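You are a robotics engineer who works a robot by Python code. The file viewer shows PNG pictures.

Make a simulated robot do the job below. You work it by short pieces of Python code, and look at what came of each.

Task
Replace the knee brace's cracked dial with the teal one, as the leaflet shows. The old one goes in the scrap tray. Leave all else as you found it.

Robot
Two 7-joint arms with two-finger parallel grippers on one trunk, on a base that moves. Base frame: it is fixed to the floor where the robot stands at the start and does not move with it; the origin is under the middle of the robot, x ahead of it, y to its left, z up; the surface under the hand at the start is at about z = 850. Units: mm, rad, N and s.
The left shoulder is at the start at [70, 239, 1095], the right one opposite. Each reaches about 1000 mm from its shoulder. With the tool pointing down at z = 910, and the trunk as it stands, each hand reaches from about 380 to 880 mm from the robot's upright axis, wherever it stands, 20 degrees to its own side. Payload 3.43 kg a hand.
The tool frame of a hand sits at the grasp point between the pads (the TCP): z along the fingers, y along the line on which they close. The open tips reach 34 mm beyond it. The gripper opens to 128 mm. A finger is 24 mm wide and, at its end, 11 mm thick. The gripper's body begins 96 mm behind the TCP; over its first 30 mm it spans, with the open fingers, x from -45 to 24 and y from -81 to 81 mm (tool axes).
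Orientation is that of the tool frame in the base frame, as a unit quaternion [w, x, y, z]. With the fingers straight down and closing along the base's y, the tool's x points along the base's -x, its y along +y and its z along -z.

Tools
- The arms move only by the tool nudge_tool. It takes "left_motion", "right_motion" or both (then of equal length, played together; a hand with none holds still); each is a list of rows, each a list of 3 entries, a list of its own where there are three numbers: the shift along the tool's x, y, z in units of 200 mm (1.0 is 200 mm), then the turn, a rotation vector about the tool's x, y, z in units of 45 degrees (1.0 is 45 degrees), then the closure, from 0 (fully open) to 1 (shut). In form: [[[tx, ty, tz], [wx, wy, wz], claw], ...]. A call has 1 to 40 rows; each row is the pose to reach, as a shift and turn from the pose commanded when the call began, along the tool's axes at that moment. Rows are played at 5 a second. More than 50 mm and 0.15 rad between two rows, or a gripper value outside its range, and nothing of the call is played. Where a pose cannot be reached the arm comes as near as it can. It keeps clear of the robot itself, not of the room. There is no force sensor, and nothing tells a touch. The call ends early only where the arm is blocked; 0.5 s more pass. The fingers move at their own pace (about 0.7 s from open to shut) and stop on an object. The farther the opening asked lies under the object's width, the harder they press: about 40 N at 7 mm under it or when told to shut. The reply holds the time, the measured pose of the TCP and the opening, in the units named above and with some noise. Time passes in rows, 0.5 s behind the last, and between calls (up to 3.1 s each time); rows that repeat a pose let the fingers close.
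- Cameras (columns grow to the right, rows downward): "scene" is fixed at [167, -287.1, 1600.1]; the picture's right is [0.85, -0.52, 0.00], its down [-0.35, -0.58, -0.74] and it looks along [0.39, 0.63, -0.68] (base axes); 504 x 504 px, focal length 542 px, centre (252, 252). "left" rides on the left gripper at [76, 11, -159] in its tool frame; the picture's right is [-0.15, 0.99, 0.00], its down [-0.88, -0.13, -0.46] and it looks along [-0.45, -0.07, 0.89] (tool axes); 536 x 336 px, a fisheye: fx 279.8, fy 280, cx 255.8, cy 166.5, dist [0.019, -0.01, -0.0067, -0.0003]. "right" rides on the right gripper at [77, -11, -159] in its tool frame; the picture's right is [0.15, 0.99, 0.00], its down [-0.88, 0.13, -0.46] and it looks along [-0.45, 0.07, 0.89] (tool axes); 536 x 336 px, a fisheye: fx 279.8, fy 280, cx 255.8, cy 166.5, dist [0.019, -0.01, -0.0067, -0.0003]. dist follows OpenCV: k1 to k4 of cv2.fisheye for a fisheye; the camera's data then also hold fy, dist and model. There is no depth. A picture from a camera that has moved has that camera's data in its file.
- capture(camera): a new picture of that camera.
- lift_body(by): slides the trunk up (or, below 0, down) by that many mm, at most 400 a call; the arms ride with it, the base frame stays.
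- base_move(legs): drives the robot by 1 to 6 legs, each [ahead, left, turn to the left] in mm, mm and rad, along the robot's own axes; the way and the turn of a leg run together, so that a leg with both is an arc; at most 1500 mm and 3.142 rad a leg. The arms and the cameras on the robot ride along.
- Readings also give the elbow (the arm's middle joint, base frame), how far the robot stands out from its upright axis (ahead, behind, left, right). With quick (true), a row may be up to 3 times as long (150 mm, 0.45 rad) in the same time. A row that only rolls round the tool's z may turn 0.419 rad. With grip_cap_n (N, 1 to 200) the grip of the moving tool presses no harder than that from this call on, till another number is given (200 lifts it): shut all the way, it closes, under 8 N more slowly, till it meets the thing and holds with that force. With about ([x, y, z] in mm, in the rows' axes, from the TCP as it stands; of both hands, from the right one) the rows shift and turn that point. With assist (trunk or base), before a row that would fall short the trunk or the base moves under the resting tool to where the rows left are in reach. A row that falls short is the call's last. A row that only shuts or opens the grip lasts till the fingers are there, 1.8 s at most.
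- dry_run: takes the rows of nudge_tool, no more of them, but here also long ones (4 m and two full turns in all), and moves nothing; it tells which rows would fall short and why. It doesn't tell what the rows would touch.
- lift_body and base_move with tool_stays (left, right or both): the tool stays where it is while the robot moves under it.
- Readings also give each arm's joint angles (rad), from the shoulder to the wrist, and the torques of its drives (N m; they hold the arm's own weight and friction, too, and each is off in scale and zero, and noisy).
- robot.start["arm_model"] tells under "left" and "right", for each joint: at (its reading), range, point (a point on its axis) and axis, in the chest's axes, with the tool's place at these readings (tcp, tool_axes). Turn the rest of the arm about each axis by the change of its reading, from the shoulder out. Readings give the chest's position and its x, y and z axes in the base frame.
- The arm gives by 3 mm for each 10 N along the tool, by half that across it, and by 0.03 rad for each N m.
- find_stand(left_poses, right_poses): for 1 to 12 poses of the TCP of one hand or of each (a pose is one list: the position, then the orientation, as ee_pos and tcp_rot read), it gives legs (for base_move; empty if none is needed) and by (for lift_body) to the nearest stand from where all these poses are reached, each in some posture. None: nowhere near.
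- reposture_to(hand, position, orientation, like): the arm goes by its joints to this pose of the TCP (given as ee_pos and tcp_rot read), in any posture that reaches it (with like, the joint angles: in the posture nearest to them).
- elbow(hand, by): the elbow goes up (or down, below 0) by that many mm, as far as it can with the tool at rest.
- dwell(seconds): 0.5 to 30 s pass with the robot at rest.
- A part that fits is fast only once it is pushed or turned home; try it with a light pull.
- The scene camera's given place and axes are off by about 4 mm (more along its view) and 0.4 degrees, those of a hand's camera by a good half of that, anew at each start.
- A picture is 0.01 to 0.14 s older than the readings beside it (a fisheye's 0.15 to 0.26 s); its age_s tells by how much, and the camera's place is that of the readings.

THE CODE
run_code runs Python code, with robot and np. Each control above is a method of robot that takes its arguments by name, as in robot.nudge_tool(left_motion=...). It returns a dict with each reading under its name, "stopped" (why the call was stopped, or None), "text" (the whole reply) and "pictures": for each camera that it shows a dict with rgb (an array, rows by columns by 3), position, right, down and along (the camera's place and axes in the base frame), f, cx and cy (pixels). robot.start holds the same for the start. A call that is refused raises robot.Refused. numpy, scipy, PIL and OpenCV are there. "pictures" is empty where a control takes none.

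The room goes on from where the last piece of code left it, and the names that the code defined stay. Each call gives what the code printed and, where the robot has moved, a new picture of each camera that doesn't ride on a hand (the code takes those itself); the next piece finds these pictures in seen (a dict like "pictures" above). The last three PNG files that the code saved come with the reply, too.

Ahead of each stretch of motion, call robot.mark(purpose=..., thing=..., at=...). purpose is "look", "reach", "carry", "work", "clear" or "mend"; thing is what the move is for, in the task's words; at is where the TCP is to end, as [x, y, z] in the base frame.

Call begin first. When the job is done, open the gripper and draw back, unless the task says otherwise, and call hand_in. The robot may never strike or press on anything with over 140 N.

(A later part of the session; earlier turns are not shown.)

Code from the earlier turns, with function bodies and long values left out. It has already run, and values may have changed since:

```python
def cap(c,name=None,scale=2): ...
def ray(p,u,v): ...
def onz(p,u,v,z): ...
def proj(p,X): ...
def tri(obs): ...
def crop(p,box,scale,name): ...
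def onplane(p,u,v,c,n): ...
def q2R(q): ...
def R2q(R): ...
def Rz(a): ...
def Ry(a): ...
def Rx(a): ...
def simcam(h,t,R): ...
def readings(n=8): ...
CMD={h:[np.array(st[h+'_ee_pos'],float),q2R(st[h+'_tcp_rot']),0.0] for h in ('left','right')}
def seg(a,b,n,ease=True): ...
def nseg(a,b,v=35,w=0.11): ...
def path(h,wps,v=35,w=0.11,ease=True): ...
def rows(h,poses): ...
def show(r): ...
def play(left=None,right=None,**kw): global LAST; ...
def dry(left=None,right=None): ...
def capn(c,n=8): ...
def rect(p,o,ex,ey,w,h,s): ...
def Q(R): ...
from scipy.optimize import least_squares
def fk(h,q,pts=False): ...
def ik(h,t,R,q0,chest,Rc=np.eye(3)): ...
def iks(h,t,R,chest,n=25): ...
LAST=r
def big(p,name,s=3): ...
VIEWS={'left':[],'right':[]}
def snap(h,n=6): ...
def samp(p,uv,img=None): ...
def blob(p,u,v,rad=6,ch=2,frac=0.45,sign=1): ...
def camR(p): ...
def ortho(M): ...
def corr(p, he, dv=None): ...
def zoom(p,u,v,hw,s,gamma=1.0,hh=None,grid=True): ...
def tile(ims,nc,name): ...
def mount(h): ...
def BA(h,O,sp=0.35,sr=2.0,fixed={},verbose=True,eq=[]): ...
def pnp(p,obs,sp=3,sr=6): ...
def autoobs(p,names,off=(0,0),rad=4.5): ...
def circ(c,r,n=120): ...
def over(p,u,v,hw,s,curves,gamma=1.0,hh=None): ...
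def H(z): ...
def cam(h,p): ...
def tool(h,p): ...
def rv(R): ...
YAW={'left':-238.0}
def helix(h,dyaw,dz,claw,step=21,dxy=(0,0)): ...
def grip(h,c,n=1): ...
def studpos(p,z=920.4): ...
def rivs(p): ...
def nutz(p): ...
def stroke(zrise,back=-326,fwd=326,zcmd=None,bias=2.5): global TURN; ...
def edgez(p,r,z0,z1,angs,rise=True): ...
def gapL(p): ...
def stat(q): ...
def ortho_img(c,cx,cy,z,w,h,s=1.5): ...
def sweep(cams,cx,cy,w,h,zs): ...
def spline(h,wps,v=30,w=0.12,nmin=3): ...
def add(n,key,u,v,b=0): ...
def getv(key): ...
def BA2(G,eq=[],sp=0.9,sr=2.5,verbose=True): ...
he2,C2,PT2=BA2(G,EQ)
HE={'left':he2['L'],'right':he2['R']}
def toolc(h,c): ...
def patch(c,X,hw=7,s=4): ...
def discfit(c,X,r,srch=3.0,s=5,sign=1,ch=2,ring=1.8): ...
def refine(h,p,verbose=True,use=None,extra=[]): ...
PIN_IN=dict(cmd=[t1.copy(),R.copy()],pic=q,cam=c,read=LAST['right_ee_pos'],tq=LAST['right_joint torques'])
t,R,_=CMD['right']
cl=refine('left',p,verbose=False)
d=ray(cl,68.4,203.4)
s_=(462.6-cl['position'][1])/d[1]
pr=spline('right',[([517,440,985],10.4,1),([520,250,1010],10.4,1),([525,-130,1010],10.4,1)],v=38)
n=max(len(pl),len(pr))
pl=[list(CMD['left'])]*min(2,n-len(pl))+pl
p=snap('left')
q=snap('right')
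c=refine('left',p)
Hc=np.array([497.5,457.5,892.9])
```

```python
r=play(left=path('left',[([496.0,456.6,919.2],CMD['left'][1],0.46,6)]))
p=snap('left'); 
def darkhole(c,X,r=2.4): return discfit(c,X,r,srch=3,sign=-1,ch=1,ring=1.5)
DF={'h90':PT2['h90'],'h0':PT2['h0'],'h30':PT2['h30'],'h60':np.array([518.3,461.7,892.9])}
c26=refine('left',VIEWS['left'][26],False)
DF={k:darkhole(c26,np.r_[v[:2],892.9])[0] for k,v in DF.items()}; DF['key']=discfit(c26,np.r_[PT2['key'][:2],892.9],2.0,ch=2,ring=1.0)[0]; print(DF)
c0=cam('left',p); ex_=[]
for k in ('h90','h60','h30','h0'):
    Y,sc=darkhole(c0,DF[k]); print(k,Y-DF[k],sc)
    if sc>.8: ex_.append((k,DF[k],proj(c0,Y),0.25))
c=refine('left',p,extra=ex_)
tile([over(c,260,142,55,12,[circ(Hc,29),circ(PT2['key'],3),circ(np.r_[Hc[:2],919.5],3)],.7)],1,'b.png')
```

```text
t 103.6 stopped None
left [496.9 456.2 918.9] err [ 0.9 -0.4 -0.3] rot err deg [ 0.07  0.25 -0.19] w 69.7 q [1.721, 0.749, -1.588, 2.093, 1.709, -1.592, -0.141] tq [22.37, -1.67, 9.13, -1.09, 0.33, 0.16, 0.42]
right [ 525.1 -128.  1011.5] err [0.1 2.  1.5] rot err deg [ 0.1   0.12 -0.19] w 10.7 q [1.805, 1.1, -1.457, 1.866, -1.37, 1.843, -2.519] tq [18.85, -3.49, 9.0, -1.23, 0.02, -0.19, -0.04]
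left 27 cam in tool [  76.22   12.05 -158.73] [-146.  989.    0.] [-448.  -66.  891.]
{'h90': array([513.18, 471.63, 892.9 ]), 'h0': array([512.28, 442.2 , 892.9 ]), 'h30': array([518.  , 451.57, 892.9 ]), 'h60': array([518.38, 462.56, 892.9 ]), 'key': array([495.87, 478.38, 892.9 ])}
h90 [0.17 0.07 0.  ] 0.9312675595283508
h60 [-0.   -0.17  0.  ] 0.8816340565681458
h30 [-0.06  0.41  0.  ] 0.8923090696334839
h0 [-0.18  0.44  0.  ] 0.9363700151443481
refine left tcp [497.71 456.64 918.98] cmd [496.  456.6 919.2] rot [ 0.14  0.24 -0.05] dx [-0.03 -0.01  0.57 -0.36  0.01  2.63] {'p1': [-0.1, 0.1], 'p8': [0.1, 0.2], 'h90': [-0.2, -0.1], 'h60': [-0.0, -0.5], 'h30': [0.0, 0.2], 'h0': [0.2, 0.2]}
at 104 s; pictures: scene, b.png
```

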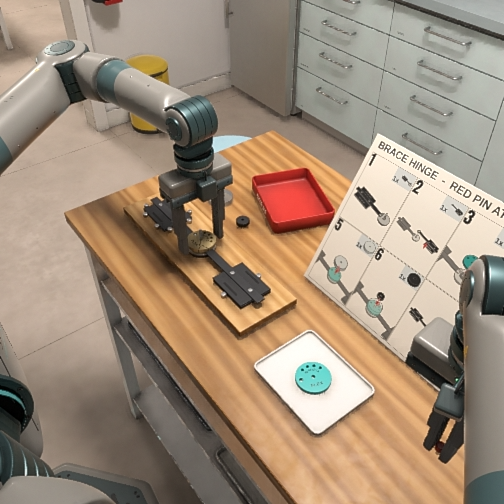

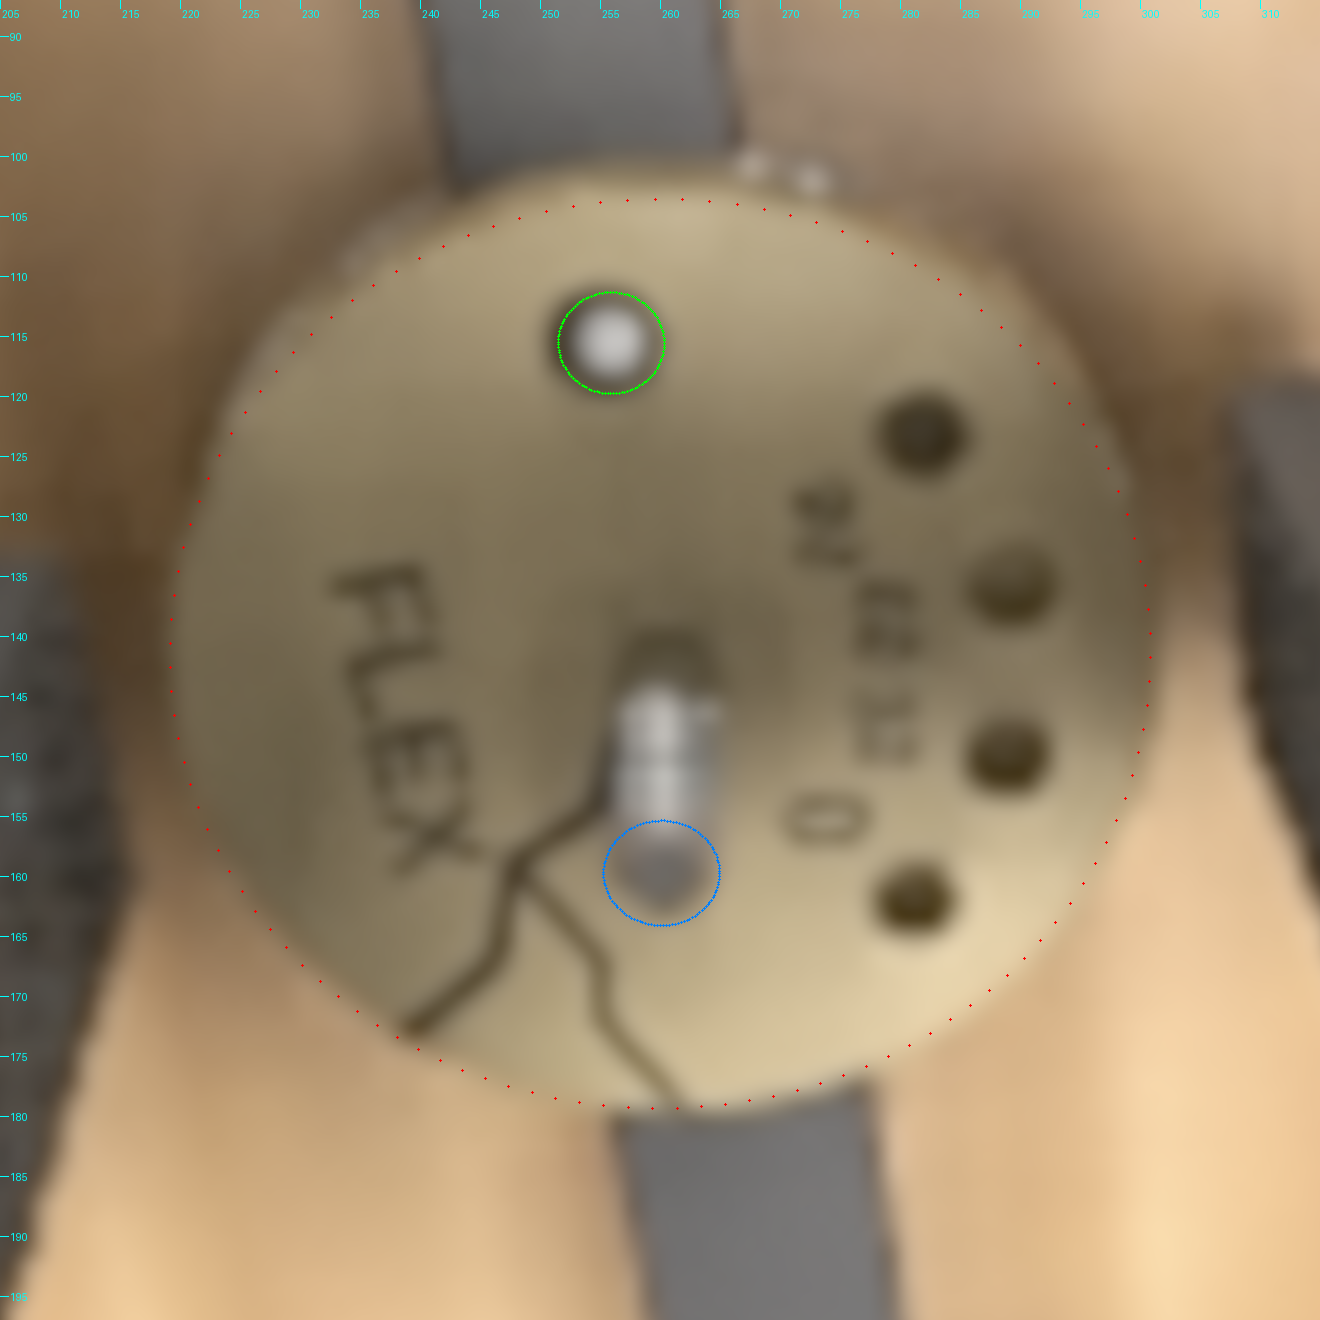

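```python
t,R,_=CMD['left']; t1=t+[0,0.4,0.5]
r=play(left=[[t1,R,0.5],[t1,R,1.0],[t1,R,1.0],[t1,R,1.0]],grip_cap_n=20)
DIAL_ON=dict(cmd=[t1.copy(),R.copy()],pic=snap('left'),read=LAST['left_ee_pos'],tq=LAST['left_joint torques'])
robot.mark(purpose='carry',thing='cracked dial',at=[745,505,888])
r=play(left=path('left',[(t1+[0.3,0.3,44],R,1.0,9)]))
p=snap('left'); DIAL_ON['pic_up']=p; c=refine('left',p); S3=capn('scene',3)
tile([zoom(DIAL_ON['pic'],260,135,55,8,.8),zoom(p,260,135,55,8,.8),zoom(S3,201,232,30,14)],2,'b.png')
```

```text
t 105.4 stopped None
left [496.9 457.7 919.2] err [ 0.9  0.7 -0.5] rot err deg [ 0.    0.   -0.19] w 58.1 q [1.737, 0.752, -1.604, 2.098, 1.712, -1.578, -0.141] tq [22.64, -2.32, 8.41, -1.2, 0.34, -0.01, 0.29]
right [ 525.2 -128.  1011.5] err [0.2 2.  1.5] rot err deg [ 0.1   0.12 -0.19] w 10.7 q [1.805, 1.1, -1.457, 1.864, -1.37, 1.843, -2.519] tq [19.53, -3.42, 9.79, -1.44, 0.05, -0.1, -0.07]
left 28 cam in tool [  75.42   10.96 -161.3 ] [-147.  989.   -1.] [-451.  -66.  890.]
t 107.6 stopped None
left [497.2 459.6 963. ] err [ 0.9  2.3 -0.7] rot err deg [ 0.    0.   -0.19] w 58.1 q [1.796, 0.75, -1.56, 2.075, 1.791, -1.634, -0.154] tq [23.34, -3.59, 9.15, -1.14, 0.37, -0.08, 0.19]
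right [ 525.2 -128.  1011.5] err [0.2 2.  1.5] rot err deg [ 0.1   0.12 -0.19] w 10.7 q [1.805, 1.1, -1.457, 1.864, -1.37, 1.843, -2.519] tq [19.26, -5.88, 9.8, -1.41, -0.03, -0.18, -0.19]
left 29 cam in tool [  76.65   10.76 -159.3 ] [-147.  989.   -1.] [-450.  -66.  890.]
refine left tcp [496.85 459.47 961.17] cmd [496.3 457.3 963.7] rot [-0.02 -0.08 -0.1 ] dx [-0.02 -0.56 -2.06  0.08  0.04  2.5 ] {'p1': [0.1, 0.1], 'p2': [0.1, 0.1], 'p8': [-0.3, 0.1], 'r2C': [0.0, -0.1]}
scene pos sd [0. 0. 0.] img sd 0.5489881772639487
at 108 s; pictures: scene, b.png
```

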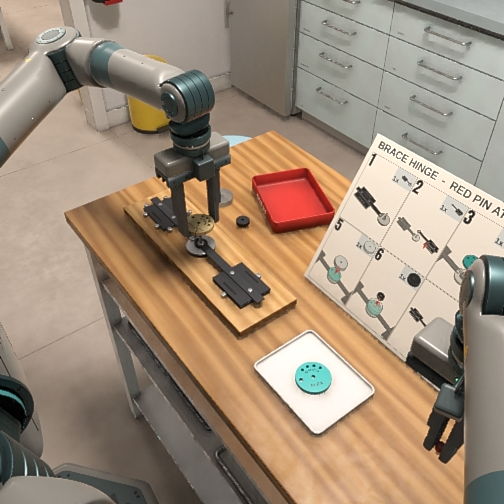

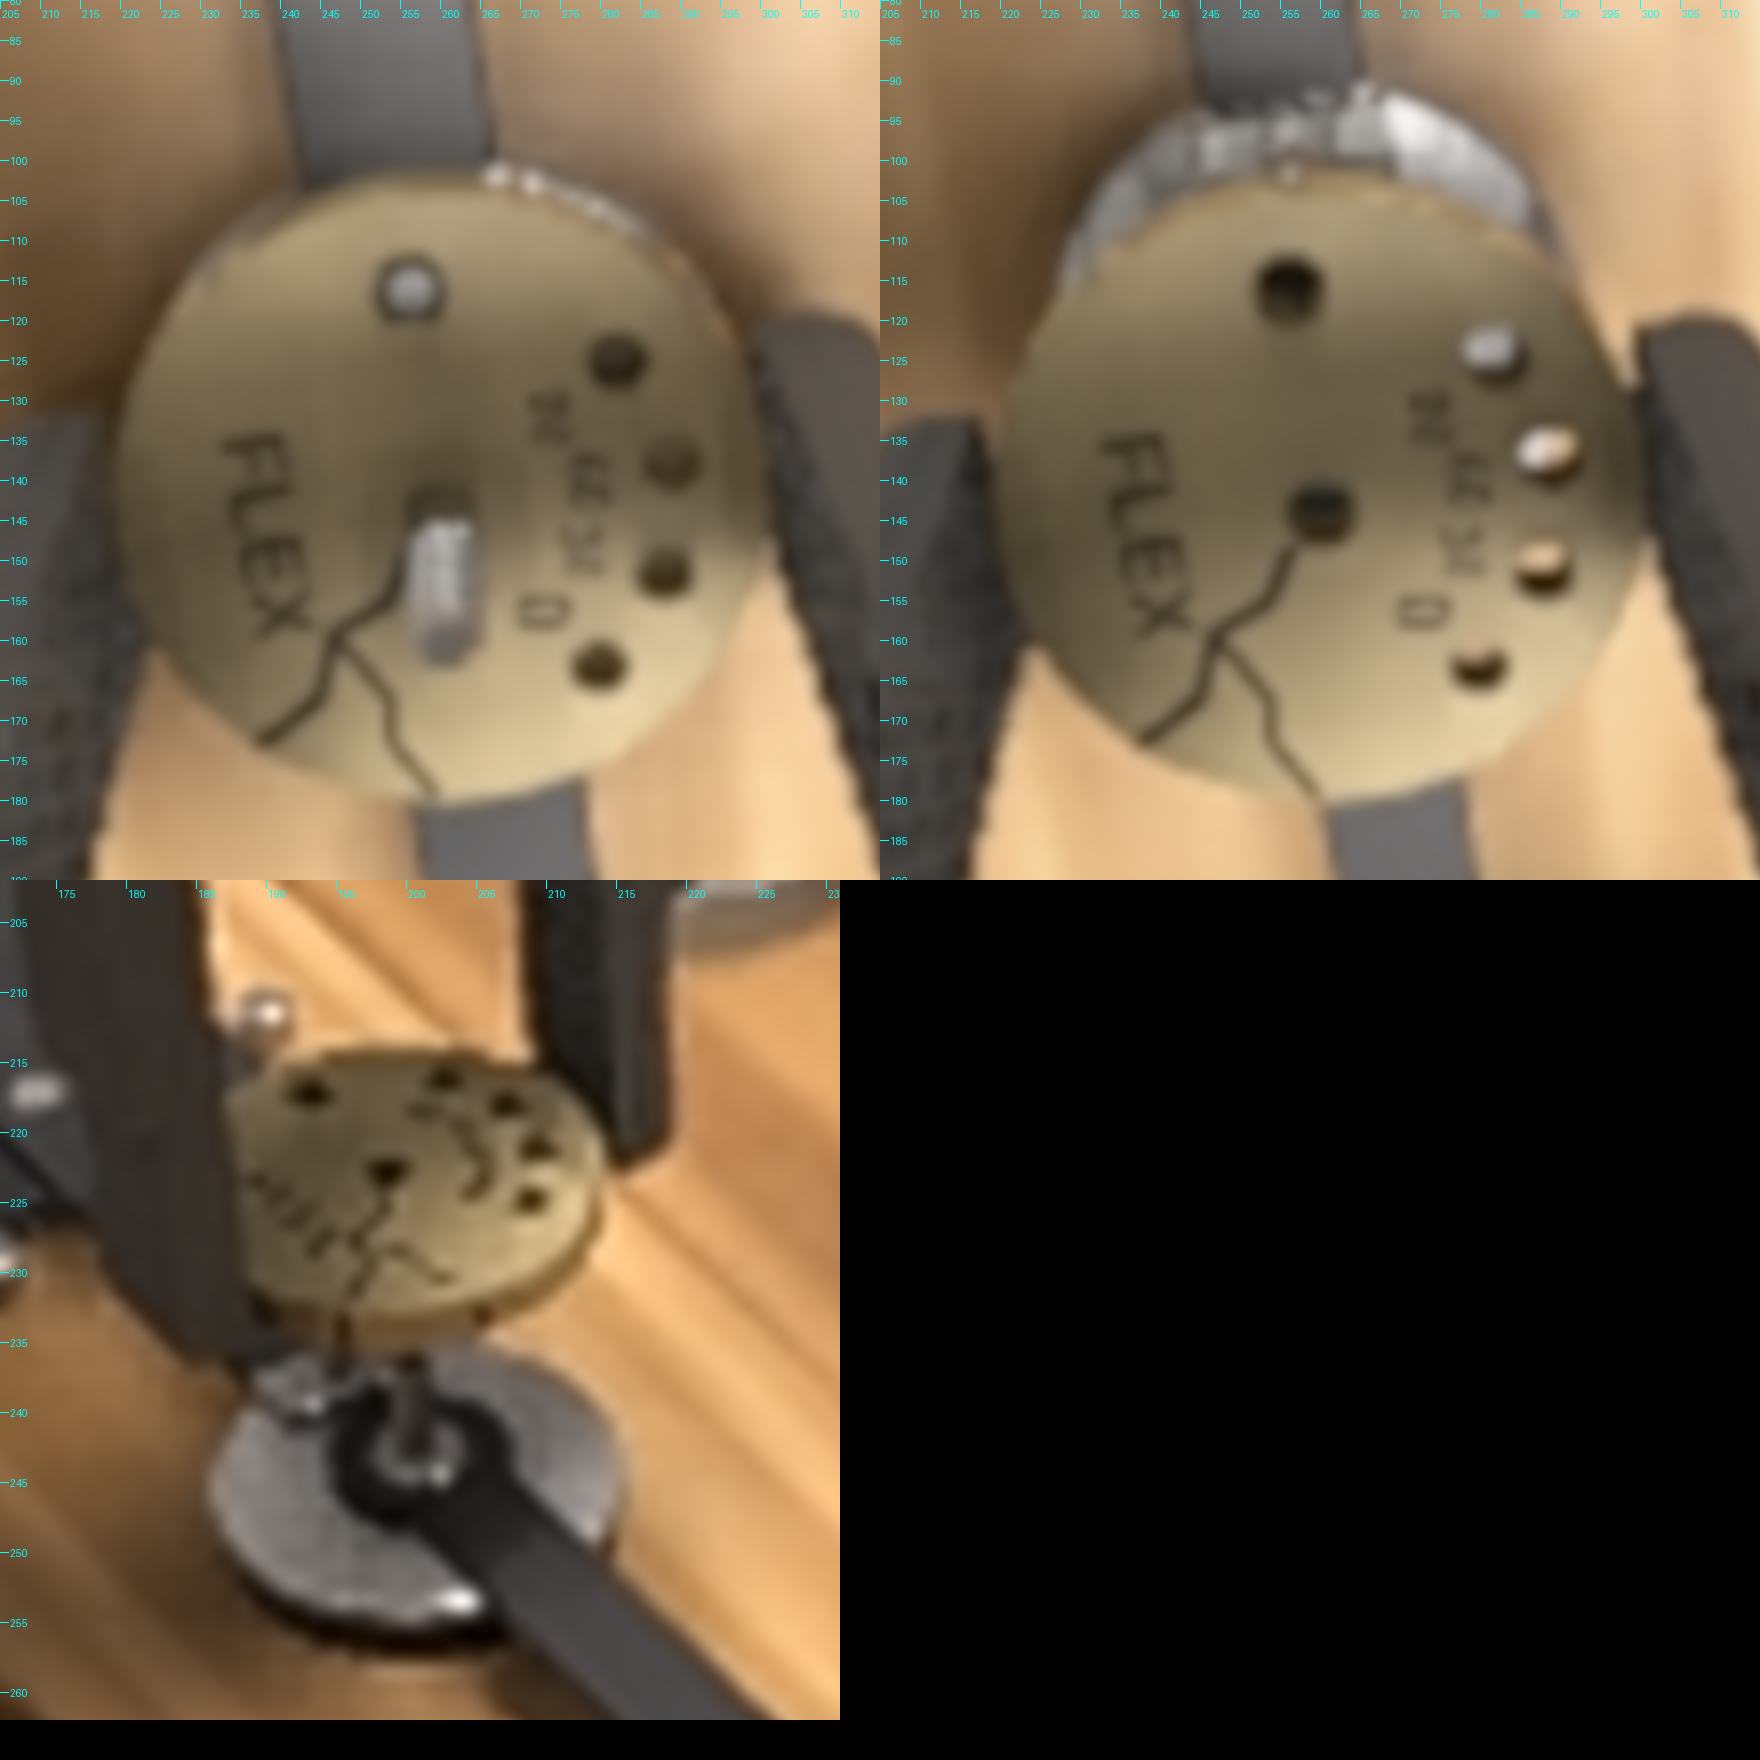

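```python
print([onz(C2['L1'],u/3,v/3,880) for u,v in [(1172,392),(1378,480),(1514,160),(1325,3)]])
ps=spline('left',[([520,462,972],-80,1),([715,497,965],-42,1),([750,502,930],-35,1),([750,502,897],-35,1),([750,502,887.5],-35,1)])
print(len(ps)); dry(left=ps); r=play(left=ps)
p=snap('left'); big(p,'a.png',2)
```

```text
[array([662.66, 433.29, 880.  ]), array([790.9 , 398.43, 880.  ]), array([836.85, 564.39, 880.  ]), array([710.22, 602.52, 880.  ])]
14
every row is in reach
t 110.5 stopped None
left [751.5 501.9 888.6] err [ 1.5 -0.1  1.1] rot err deg [-0.11  0.03 -0.17] w 58.1 q [1.648, 0.459, -1.648, 1.079, 1.649, -1.56, -0.002] tq [28.94, -0.81, 7.61, 0.13, 0.26, 0.02, 0.38]
right [ 525.2 -128.2 1011.5] err [0.2 1.8 1.5] rot err deg [ 0.21  0.25 -0.19] w 10.7 q [1.803, 1.103, -1.459, 1.869, -1.37, 1.841, -2.517] tq [18.83, -4.79, 9.28, -2.18, -0.04, -0.08, -0.13]
left 30 cam in tool [  77.02    9.83 -158.87] [-148.  989.   -2.] [-451.  -66.  890.]
at 110 s; pictures: scene, a.png
```

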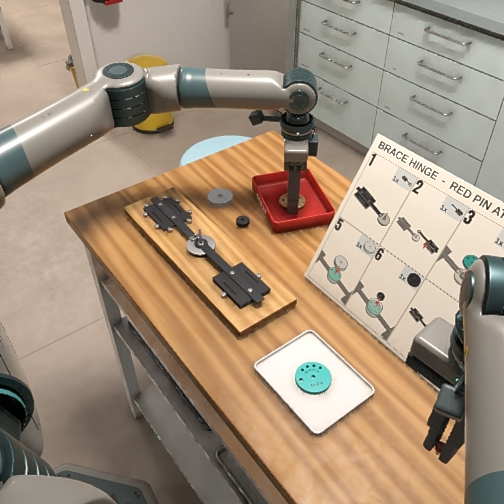

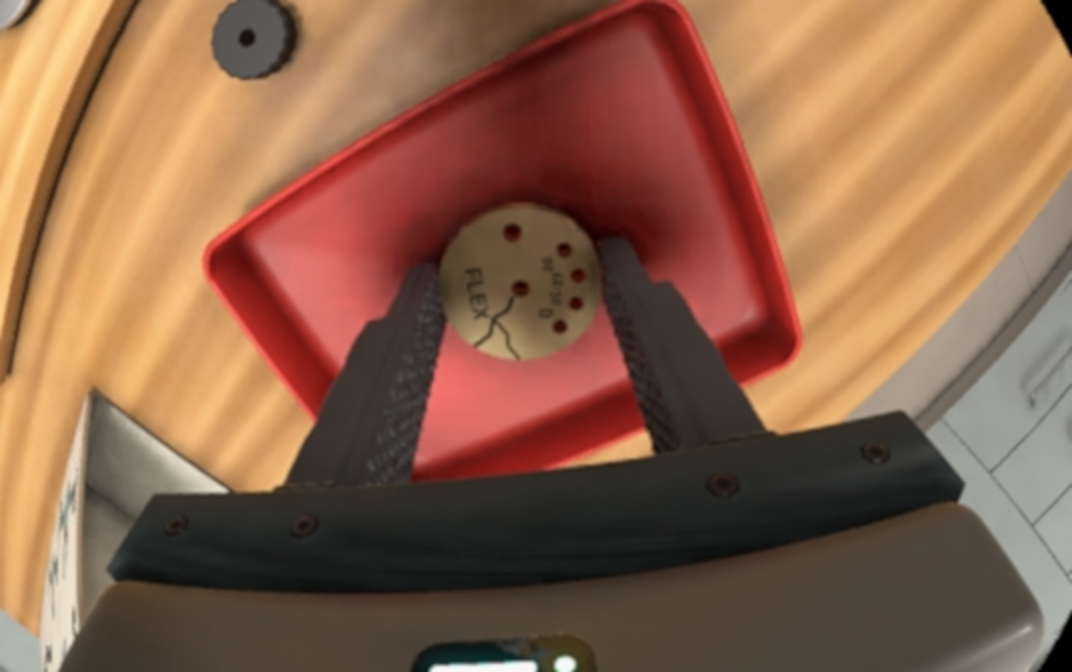

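```python
cA=C2['R16']; cB=cam('right',VIEWS['right'][21])
pa_=[blob(cA,608/3,230/3,4,ch=1,sign=-1),blob(cA,635/3,185/3,4,ch=1,sign=-1)]; pb_=[blob(cB,1248/3,457/3,4,ch=1,sign=-1),blob(cB,1276/3,423/3,4,ch=1,sign=-1)]
Tc,e1=tri([(cA,*pa_[0]),(cB,*pb_[0])]); Tk,e2=tri([(cA,*pa_[1]),(cB,*pb_[1])]); print(Tc,Tk,e1,e2)
ang=np.degrees(np.arctan2(*(Tk-Tc)[[1,0]])); print(ang,np.linalg.norm(Tk-Tc))
yawT=ang-180
t,R,_=CMD['left']
robot.mark(purpose='clear',thing='cracked dial',at=[745,500,960])
e=[t+[0,0,-0.5],R,0.42]
r=play(left=[e,e],grip_cap_n=200)
robot.mark(purpose='reach',thing='teal dial',at=[float(Tc[0]),float(Tc[1]),888])
ps=spline('left',[([750,502,925],-35,0.42),([715,492,968],-33,0.42),([565,400,990],-25,0.4),([520,190,975],yawT,0.4),([Tc[0]-1,Tc[1],930],yawT,0.4)],v=36)
print(len(ps)); dry(left=ps); r=play(left=ps)
```

```text
[512.5   98.42 858.88] [492.16 103.99 858.72] [array([ 0. , -0.1]), array([-0.,  0.])] [array([-0. ,  0.1]), array([ 0. , -0.1])]
164.6804795322445 21.08435094095236
t 111.2 stopped None
left [751.2 501.9 888.6] err [ 1.2 -0.1  1.6] rot err deg [ 0.    0.   -0.17] w 74.2 q [1.646, 0.457, -1.648, 1.075, 1.649, -1.562, -0.003] tq [28.16, -1.74, 6.92, 0.08, 0.24, 0.36, 0.28]
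right [ 524.9 -128.3 1011.5] err [-0.1  1.7  1.5] rot err deg [ 0.21  0.25 -0.19] w 10.7 q [1.803, 1.101, -1.459, 1.868, -1.372, 1.84, -2.519] tq [18.93, -5.04, 10.14, -1.4, 0.01, -0.1, -0.11]
18
every row is in reach
t 115.3 stopped None
left [512.9  98.9 931.3] err [1.4  0.48 1.3 ] rot err deg [0.13 0.1  0.03] w 76.2 q [1.806, -0.099, -1.658, 1.466, 1.813, -1.487, 1.274] tq [25.98, 2.1, 8.7, -1.76, 0.27, 0.04, 0.39]
right [ 524.7 -127.9 1011.3] err [-0.3  2.1  1.3] rot err deg [ 0.02 -0.23 -0.07] w 10.7 q [1.812, 1.098, -1.456, 1.871, -1.37, 1.848, -2.51] tq [19.18, -3.86, 7.52, -1.4, 0.12, -0.13, -0.04]
at 115 s; pictures: scene
```

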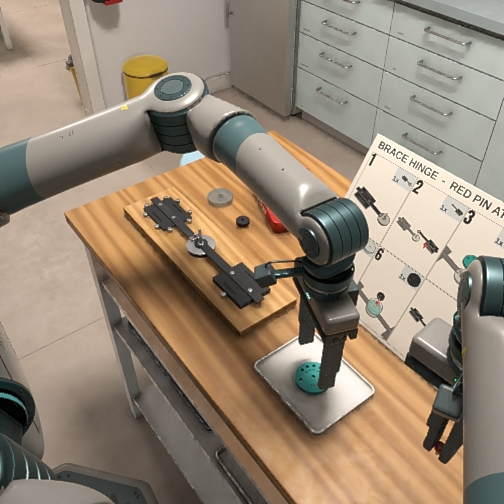

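```python
p=snap('left'); q=snap('right'); c=cam('left',p); print(tool('left',p)[0])
big(p,'a.png',2); tile([zoom(p,259,122,42,14,1.2),zoom(q,415,150,30,19,1.2)],2,'b.png')
```

```text
left 31 cam in tool [  75.98    9.56 -158.61] [-147.  989.    1.] [-453.  -68.  889.]
right 22 cam in tool [  75.61  -10.15 -159.2 ] [147. 989.  -1.] [-449.   68.  891.]
[513.05  96.81 931.11]
at 115 s; pictures: a.png
```

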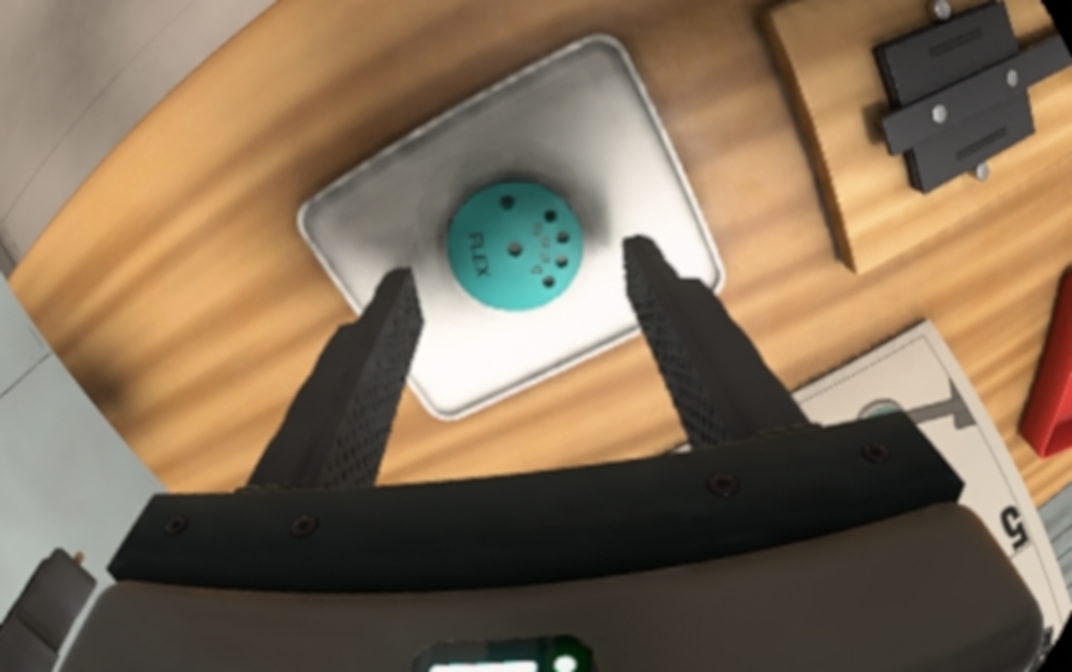

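```python
def toolcam(h,p):
    c=corr(mount(h),HE[h]); c['f32']=p['f32']; c['rgb']=p['rgb']; return c
def edgepts(c,C,r,angs,g,span=3.0,sign=-1):
    out=[]; rs=np.arange(r-span,r+span,.05)
    for a in np.radians(angs):
        u=np.array([np.cos(a),np.sin(a),0]); uv=proj(c,C+rs[:,None]*u); w=samp(c,uv,g); d=np.gradient(w)
        d=np.abs(d) if sign==0 else sign*d
        i=d.argmax(); lo=i; hi=i
        while lo>0 and d[lo-1]>.5*d[i]: lo-=1
        while hi<len(d)-1 and d[hi+1]>.5*d[i]: hi+=1
        rr=(rs[lo:hi+1]*d[lo:hi+1]).sum()/d[lo:hi+1].sum(); out.append(proj(c,C+rr*u))
    return np.array(out)
def fitcirc(c,uvs,z):
    P=np.array([onz(c,u,v,z) for u,v in uvs])[:,:2]; m=P.mean(0)
    s=least_squares(lambda x:np.hypot(*(P-x[:2]).T)-x[2],[*m,np.hypot(*(P-m).T).mean()],loss='soft_l1',f_scale=.15)
    return np.r_[s.x[:2],z],s.x[2],np.std(s.fun)
def holefit(c,X,r,g,sign=-1):
    for _ in range(3):
        X,rr,sd=fitcirc(c,edgepts(c,X,r,np.arange(0,360,15),g,span=1.3,sign=sign),X[2])
    return X,rr,sd
def lin(p): return (p['f32']/255)**2.2
def tealg(p):
    f=p['f32']; return (f[...,1]+f[...,2])/2-f[...,0]
def dialfit(p,z,h='left',c0=None,verbose=True):
    c=toolcam(h,p); g=tealg(p); C=np.array([0,0,z]) if c0 is None else np.r_[c0[:2],z]
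    for sp in (6,2.5,2): C,r,sd=fitcirc(c,edgepts(c,C,29,np.arange(75,286,5),g,span=sp),z)
    out={'C':C,'r':r}
    if verbose: print('rim',C,r,sd)
    for k,rad,a,rh in [('c',0,0,3.1),('key',21,0,3),('h90',21,54.5,2.4),('h60',21,84.5,2.4),('h30',21,114.5,2.4),('h0',21,144.5,2.4)]:
        X=C+rad*np.array([np.cos(np.radians(a)),np.sin(np.radians(a)),0]); X,_=discfit(c,X,rh,srch=2.5,sign=-1,ch=[-1,.5,.5],ring=1.2)
        X,rr,sd=holefit(c,X,rh,g,sign=1); out[k]=X; d=X-C
        if verbose: print(' ',k,X,'r %.2f sd %.2f  rad %.2f ang %.1f'%(rr,sd,np.hypot(*d[:2]),np.degrees(np.arctan2(d[1],d[0]))))
    return c,out
for z in (70,72.5): c,D=dialfit(p,z)
tile([over(c,259,122,42,14,[circ(D['C'],D['r'])]+[circ(D[k],2.5,30) for k in ('c','key','h90','h60','h30','h0')]),zoom(q,415,150,30,19,1.2)],2,'t1.png')
```

```text
rim [ 0.53 -1.81 70.  ] 28.90558899034058 0.0924061608826803
  c [ 0.61 -1.98 70.  ] r 2.96 sd 0.02  rad 0.18 ang -65.8
  key [21.57 -2.25 70.  ] r 2.79 sd 0.09  rad 21.04 ang -1.2
  h90 [13.07 14.83 70.  ] r 2.29 sd 0.03  rad 20.84 ang 53.0
  h60 [ 3.21 18.8  70.  ] r 2.32 sd 0.03  rad 20.79 ang 82.6
  h30 [-7.44 17.27 70.  ] r 2.34 sd 0.05  rad 20.68 ang 112.7
  h0 [-16.26  10.61  70.  ] r 2.36 sd 0.04  rad 20.89 ang 143.5
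rim [-0.29 -1.93 72.5 ] 29.228469005910124 0.09157971357039289
  c [-0.2 -2.1 72.5] r 2.99 sd 0.02  rad 0.19 ang -63.8
  key [20.99 -2.38 72.5 ] r 2.81 sd 0.08  rad 21.28 ang -1.2
  h90 [12.4  14.89 72.5 ] r 2.30 sd 0.03  rad 21.07 ang 53.0
  h60 [ 2.44 18.9  72.5 ] r 2.33 sd 0.02  rad 21.01 ang 82.6
  h30 [-8.34 17.36 72.5 ] r 2.35 sd 0.04  rad 20.90 ang 112.6
  h0 [-17.26  10.63  72.5 ] r 2.37 sd 0.04  rad 21.11 ang 143.5
at 115 s; pictures: none, as the robot has not moved
```

```python
t,R,_=CMD['left']; d=R@np.array([-0.1,-1.9,45.2]); t1=t+d+[-0.3,0,0]; R1_=Rz(1.2)@R; YAW['left']+=1.2; print(t1)
robot.mark(purpose='reach',thing='teal dial',at=[float(x) for x in t1])
r=play(left=path('left',[(t1,R1_,0.46,6)]))
p=snap('left'); q=snap('right'); c,D=dialfit(p,27)
tile([over(c,260,142,48,10,[circ(D['C'],D['r'])]+[circ(D[k],2.5,30) for k in ('c','key','h90','h60','h30','h0')]),zoom(q,415,150,30,15,1.2)],2,'a.png')
```

```text
[510.79  96.56 884.8 ]
t 117.8 stopped None
left [511.4  96.5 887.3] err [ 0.61 -0.06  2.5 ] rot err deg [0.   0.   0.22] w 68.7 q [1.745, -0.106, -1.696, 1.48, 1.754, -1.442, 1.314] tq [23.85, 1.77, 7.16, -1.39, 0.11, -0.13, 0.21]
right [ 524.3 -128.5 1011.3] err [-0.7  1.5  1.3] rot err deg [ 0.02 -0.23 -0.07] w 10.7 q [1.81, 1.098, -1.456, 1.871, -1.37, 1.847, -2.512] tq [19.76, -4.66, 9.76, -1.59, 0.09, -0.2, -0.1]
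left 32 cam in tool [  75.87    9.77 -161.  ] [-149.  989.    1.] [-451.  -69.  890.]
right 23 cam in tool [  75.48   -9.97 -159.  ] [147. 989.  -2.] [-450.   68.  891.]
rim [ 0.5   1.38 27.  ] 29.097637033600478 0.10214823049417829
  c [ 0.36  1.26 27.  ] r 2.97 sd 0.05  rad 0.18 ang -138.0
  key [21.12  1.45 27.  ] r 2.87 sd 0.08  rad 20.63 ang 0.2
  h90 [12.67 18.06 27.  ] r 2.17 sd 0.11  rad 20.65 ang 53.9
  h60 [ 2.45 22.06 27.  ] r 2.33 sd 0.07  rad 20.77 ang 84.6
  h30 [-8.36 20.34 27.  ] r 2.37 sd 0.07  rad 20.92 ang 115.0
  h0 [-16.7   13.45  27.  ] r 2.41 sd 0.02  rad 21.01 ang 144.9
at 118 s; pictures: scene, a.png
```

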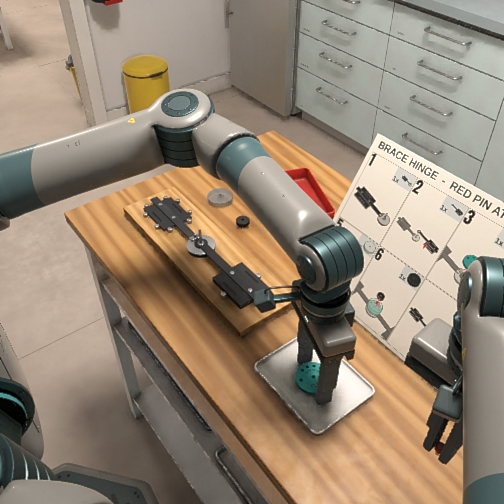

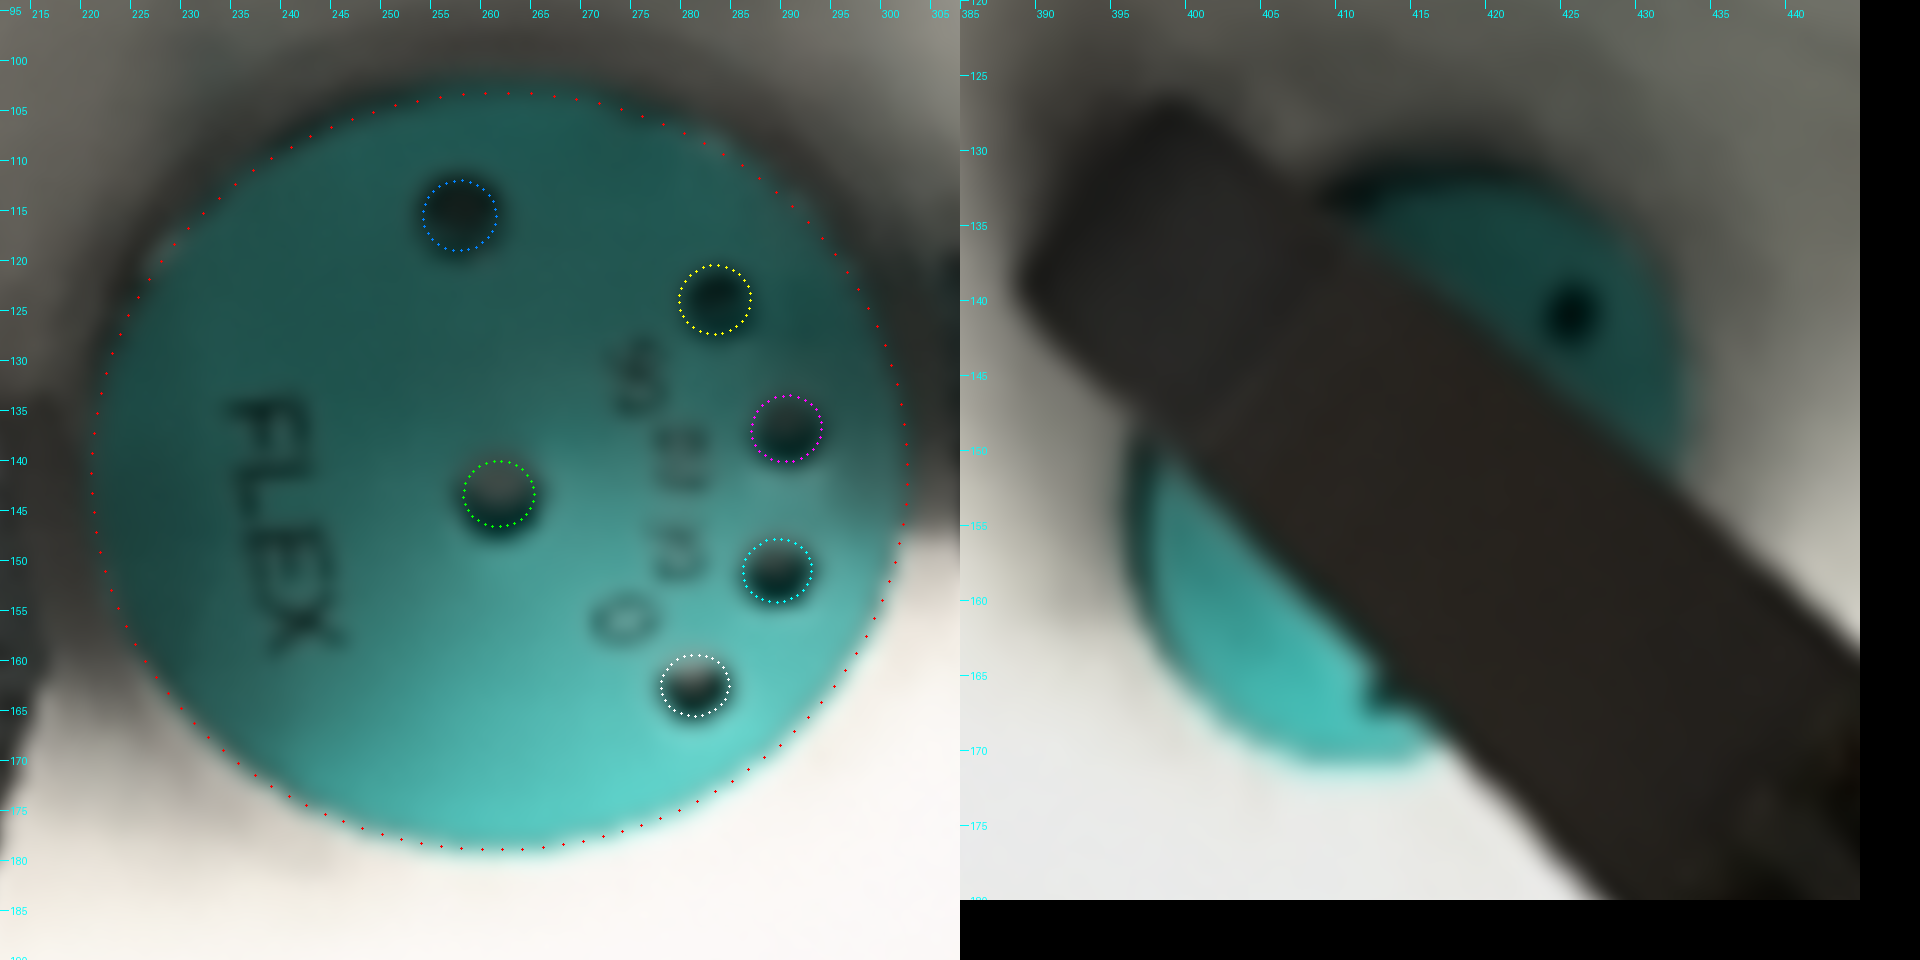

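```python
t,R,_=CMD['left']; t1=t+R@np.array([0.3,1.3,-1.6])
r=play(left=[[t1,R,0.49],[t1,R,0.5],[t1,R,1.0],[t1,R,1.0],[t1,R,1.0]],grip_cap_n=25)
robot.mark(purpose='carry',thing='teal dial',at=[497.5,457.5,919.5])
pl=spline('left',[(t1+[0,0,22],YAW['left'],1),([510,150,965],-24,1),([500,400,985],-76,1),([496.3,457.0,972],-84.7,1)],v=30)
pr=spline('right',[([524,60,1012],10.4,1),([520,200,1000],10.4,1)],v=30)
n=len(pl)+3; pr=[list(CMD['right'])]*(n-len(pr))+pr; pl=pl+[pl[-1]]*(n-len(pl))
print(n,[round(a[0][1]-b[0][1]) for a,b in zip(pl,pr)]); dry(left=pl,right=pr)
r=play(left=pl,right=pr)
```

```text
t 119.0 stopped None
left [511.5  97.2 889. ] err [ 0.68 -0.7   2.6 ] rot err deg [0.13 0.1  0.11] w 58.0 q [1.745, -0.103, -1.696, 1.484, 1.756, -1.445, 1.314] tq [25.63, 1.4, 9.08, -1.42, 0.36, 0.23, 0.44]
right [ 524.6 -128.5 1011.2] err [-0.4  1.5  1.2] rot err deg [ 0.02 -0.23 -0.07] w 10.7 q [1.812, 1.098, -1.456, 1.871, -1.37, 1.847, -2.512] tq [19.08, -4.18, 9.72, -1.65, 0.17, -0.14, 0.01]
19 [228, 228, 239, 263, 287, 312, 324, 325, 327, 330, 333, 336, 338, 339, 339, 323, 296, 268, 257]
every row is in reach
t 124.2 stopped None
left [496.6 460.7 970.9] err [ 0.3  3.7 -1.1] rot err deg [-0.08  0.08  0.21] w 58.0 q [1.775, 0.747, -1.506, 2.068, 1.798, -1.674, -0.141] tq [22.33, -2.27, 8.87, -1.56, 0.36, 0.14, 0.32]
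right [ 520.2  201.9 1000.9] err [0.2 1.9 0.9] rot err deg [ 0.02 -0.23 -0.07] w 10.7 q [1.801, 0.45, -1.477, 1.878, -1.319, 1.689, -1.864] tq [26.28, -0.66, 9.45, -0.93, 0.09, -0.05, -0.07]
at 124 s; pictures: scene
```

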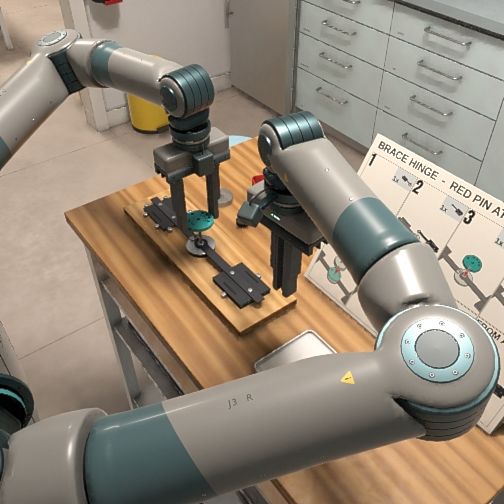

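```python
p=snap('left'); q=snap('right'); ct,D=dialfit(p,27); c=refine('left',p); cr=refine('right',q)
big(p,'a.png',2); big(q,'c.png',2); tile([over(ct,260,135,48,10,[circ(D['C'],D['r'])]+[circ(D[k],2.5,30) for k in ('c','key','h90','h60','h30','h0')]),zoom(q,462,178,32,14,.8)],2,'b.png')
```

```text
left 33 cam in tool [  75.09   11.65 -159.82] [-147.  989.   -2.] [-453.  -65.  889.]
right 24 cam in tool [  73.92  -10.36 -159.89] [147. 989.   4.] [-450.   64.  891.]
rim [ 0.24  0.07 27.  ] 28.90448057582433 0.22905604130828688
  c [ 0.59 -0.03 27.  ] r 3.08 sd 0.05  rad 0.37 ang -16.5
  key [21.    0.16 27.  ] r 2.92 sd 0.07  rad 20.76 ang 0.2
  h90 [12.92 17.   27.  ] r 2.76 sd 0.04  rad 21.16 ang 53.2
  h60 [ 3.31 20.62 27.  ] r 2.33 sd 0.06  rad 20.78 ang 81.5
  h30 [-7.58 18.96 27.  ] r 2.30 sd 0.04  rad 20.44 ang 112.5
  h0 [-16.39  12.04  27.  ] r 2.34 sd 0.05  rad 20.49 ang 144.2
refine left tcp [496.93 459.8  971.8 ] cmd [496.3 457.  972. ] rot [-0.25 -0.01  0.23] dx [-0.44  0.53 -0.04  0.01  0.31  1.02] {'pA': [-0.4, 0.4], 'pB': [-0.9, 0.1], 'p1': [-0.1, -0.0], 'p2': [0.1, -0.0], 'p8': [-0.3, -0.1], 'r2C': [0.1, -0.0]}
refine right tcp [ 520.87  203.43 1001.37] cmd [ 520.  200. 1000.] rot [-0.24 -0.28  0.03] dx [-1.88  0.73 -0.33 -0.92  0.27  0.87] {'pA': [0.3, -0.4], 'pB': [0.5, -0.3], 'p2': [-0.3, -0.6], 'p3': [-0.2, -0.4], 'p6': [-0.5, 0.2], 'r1C': [-0.1, -0.1], 'r2C': [0.1, 0.3]}
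at 124 s; pictures: a.png, c.png, b.png
```

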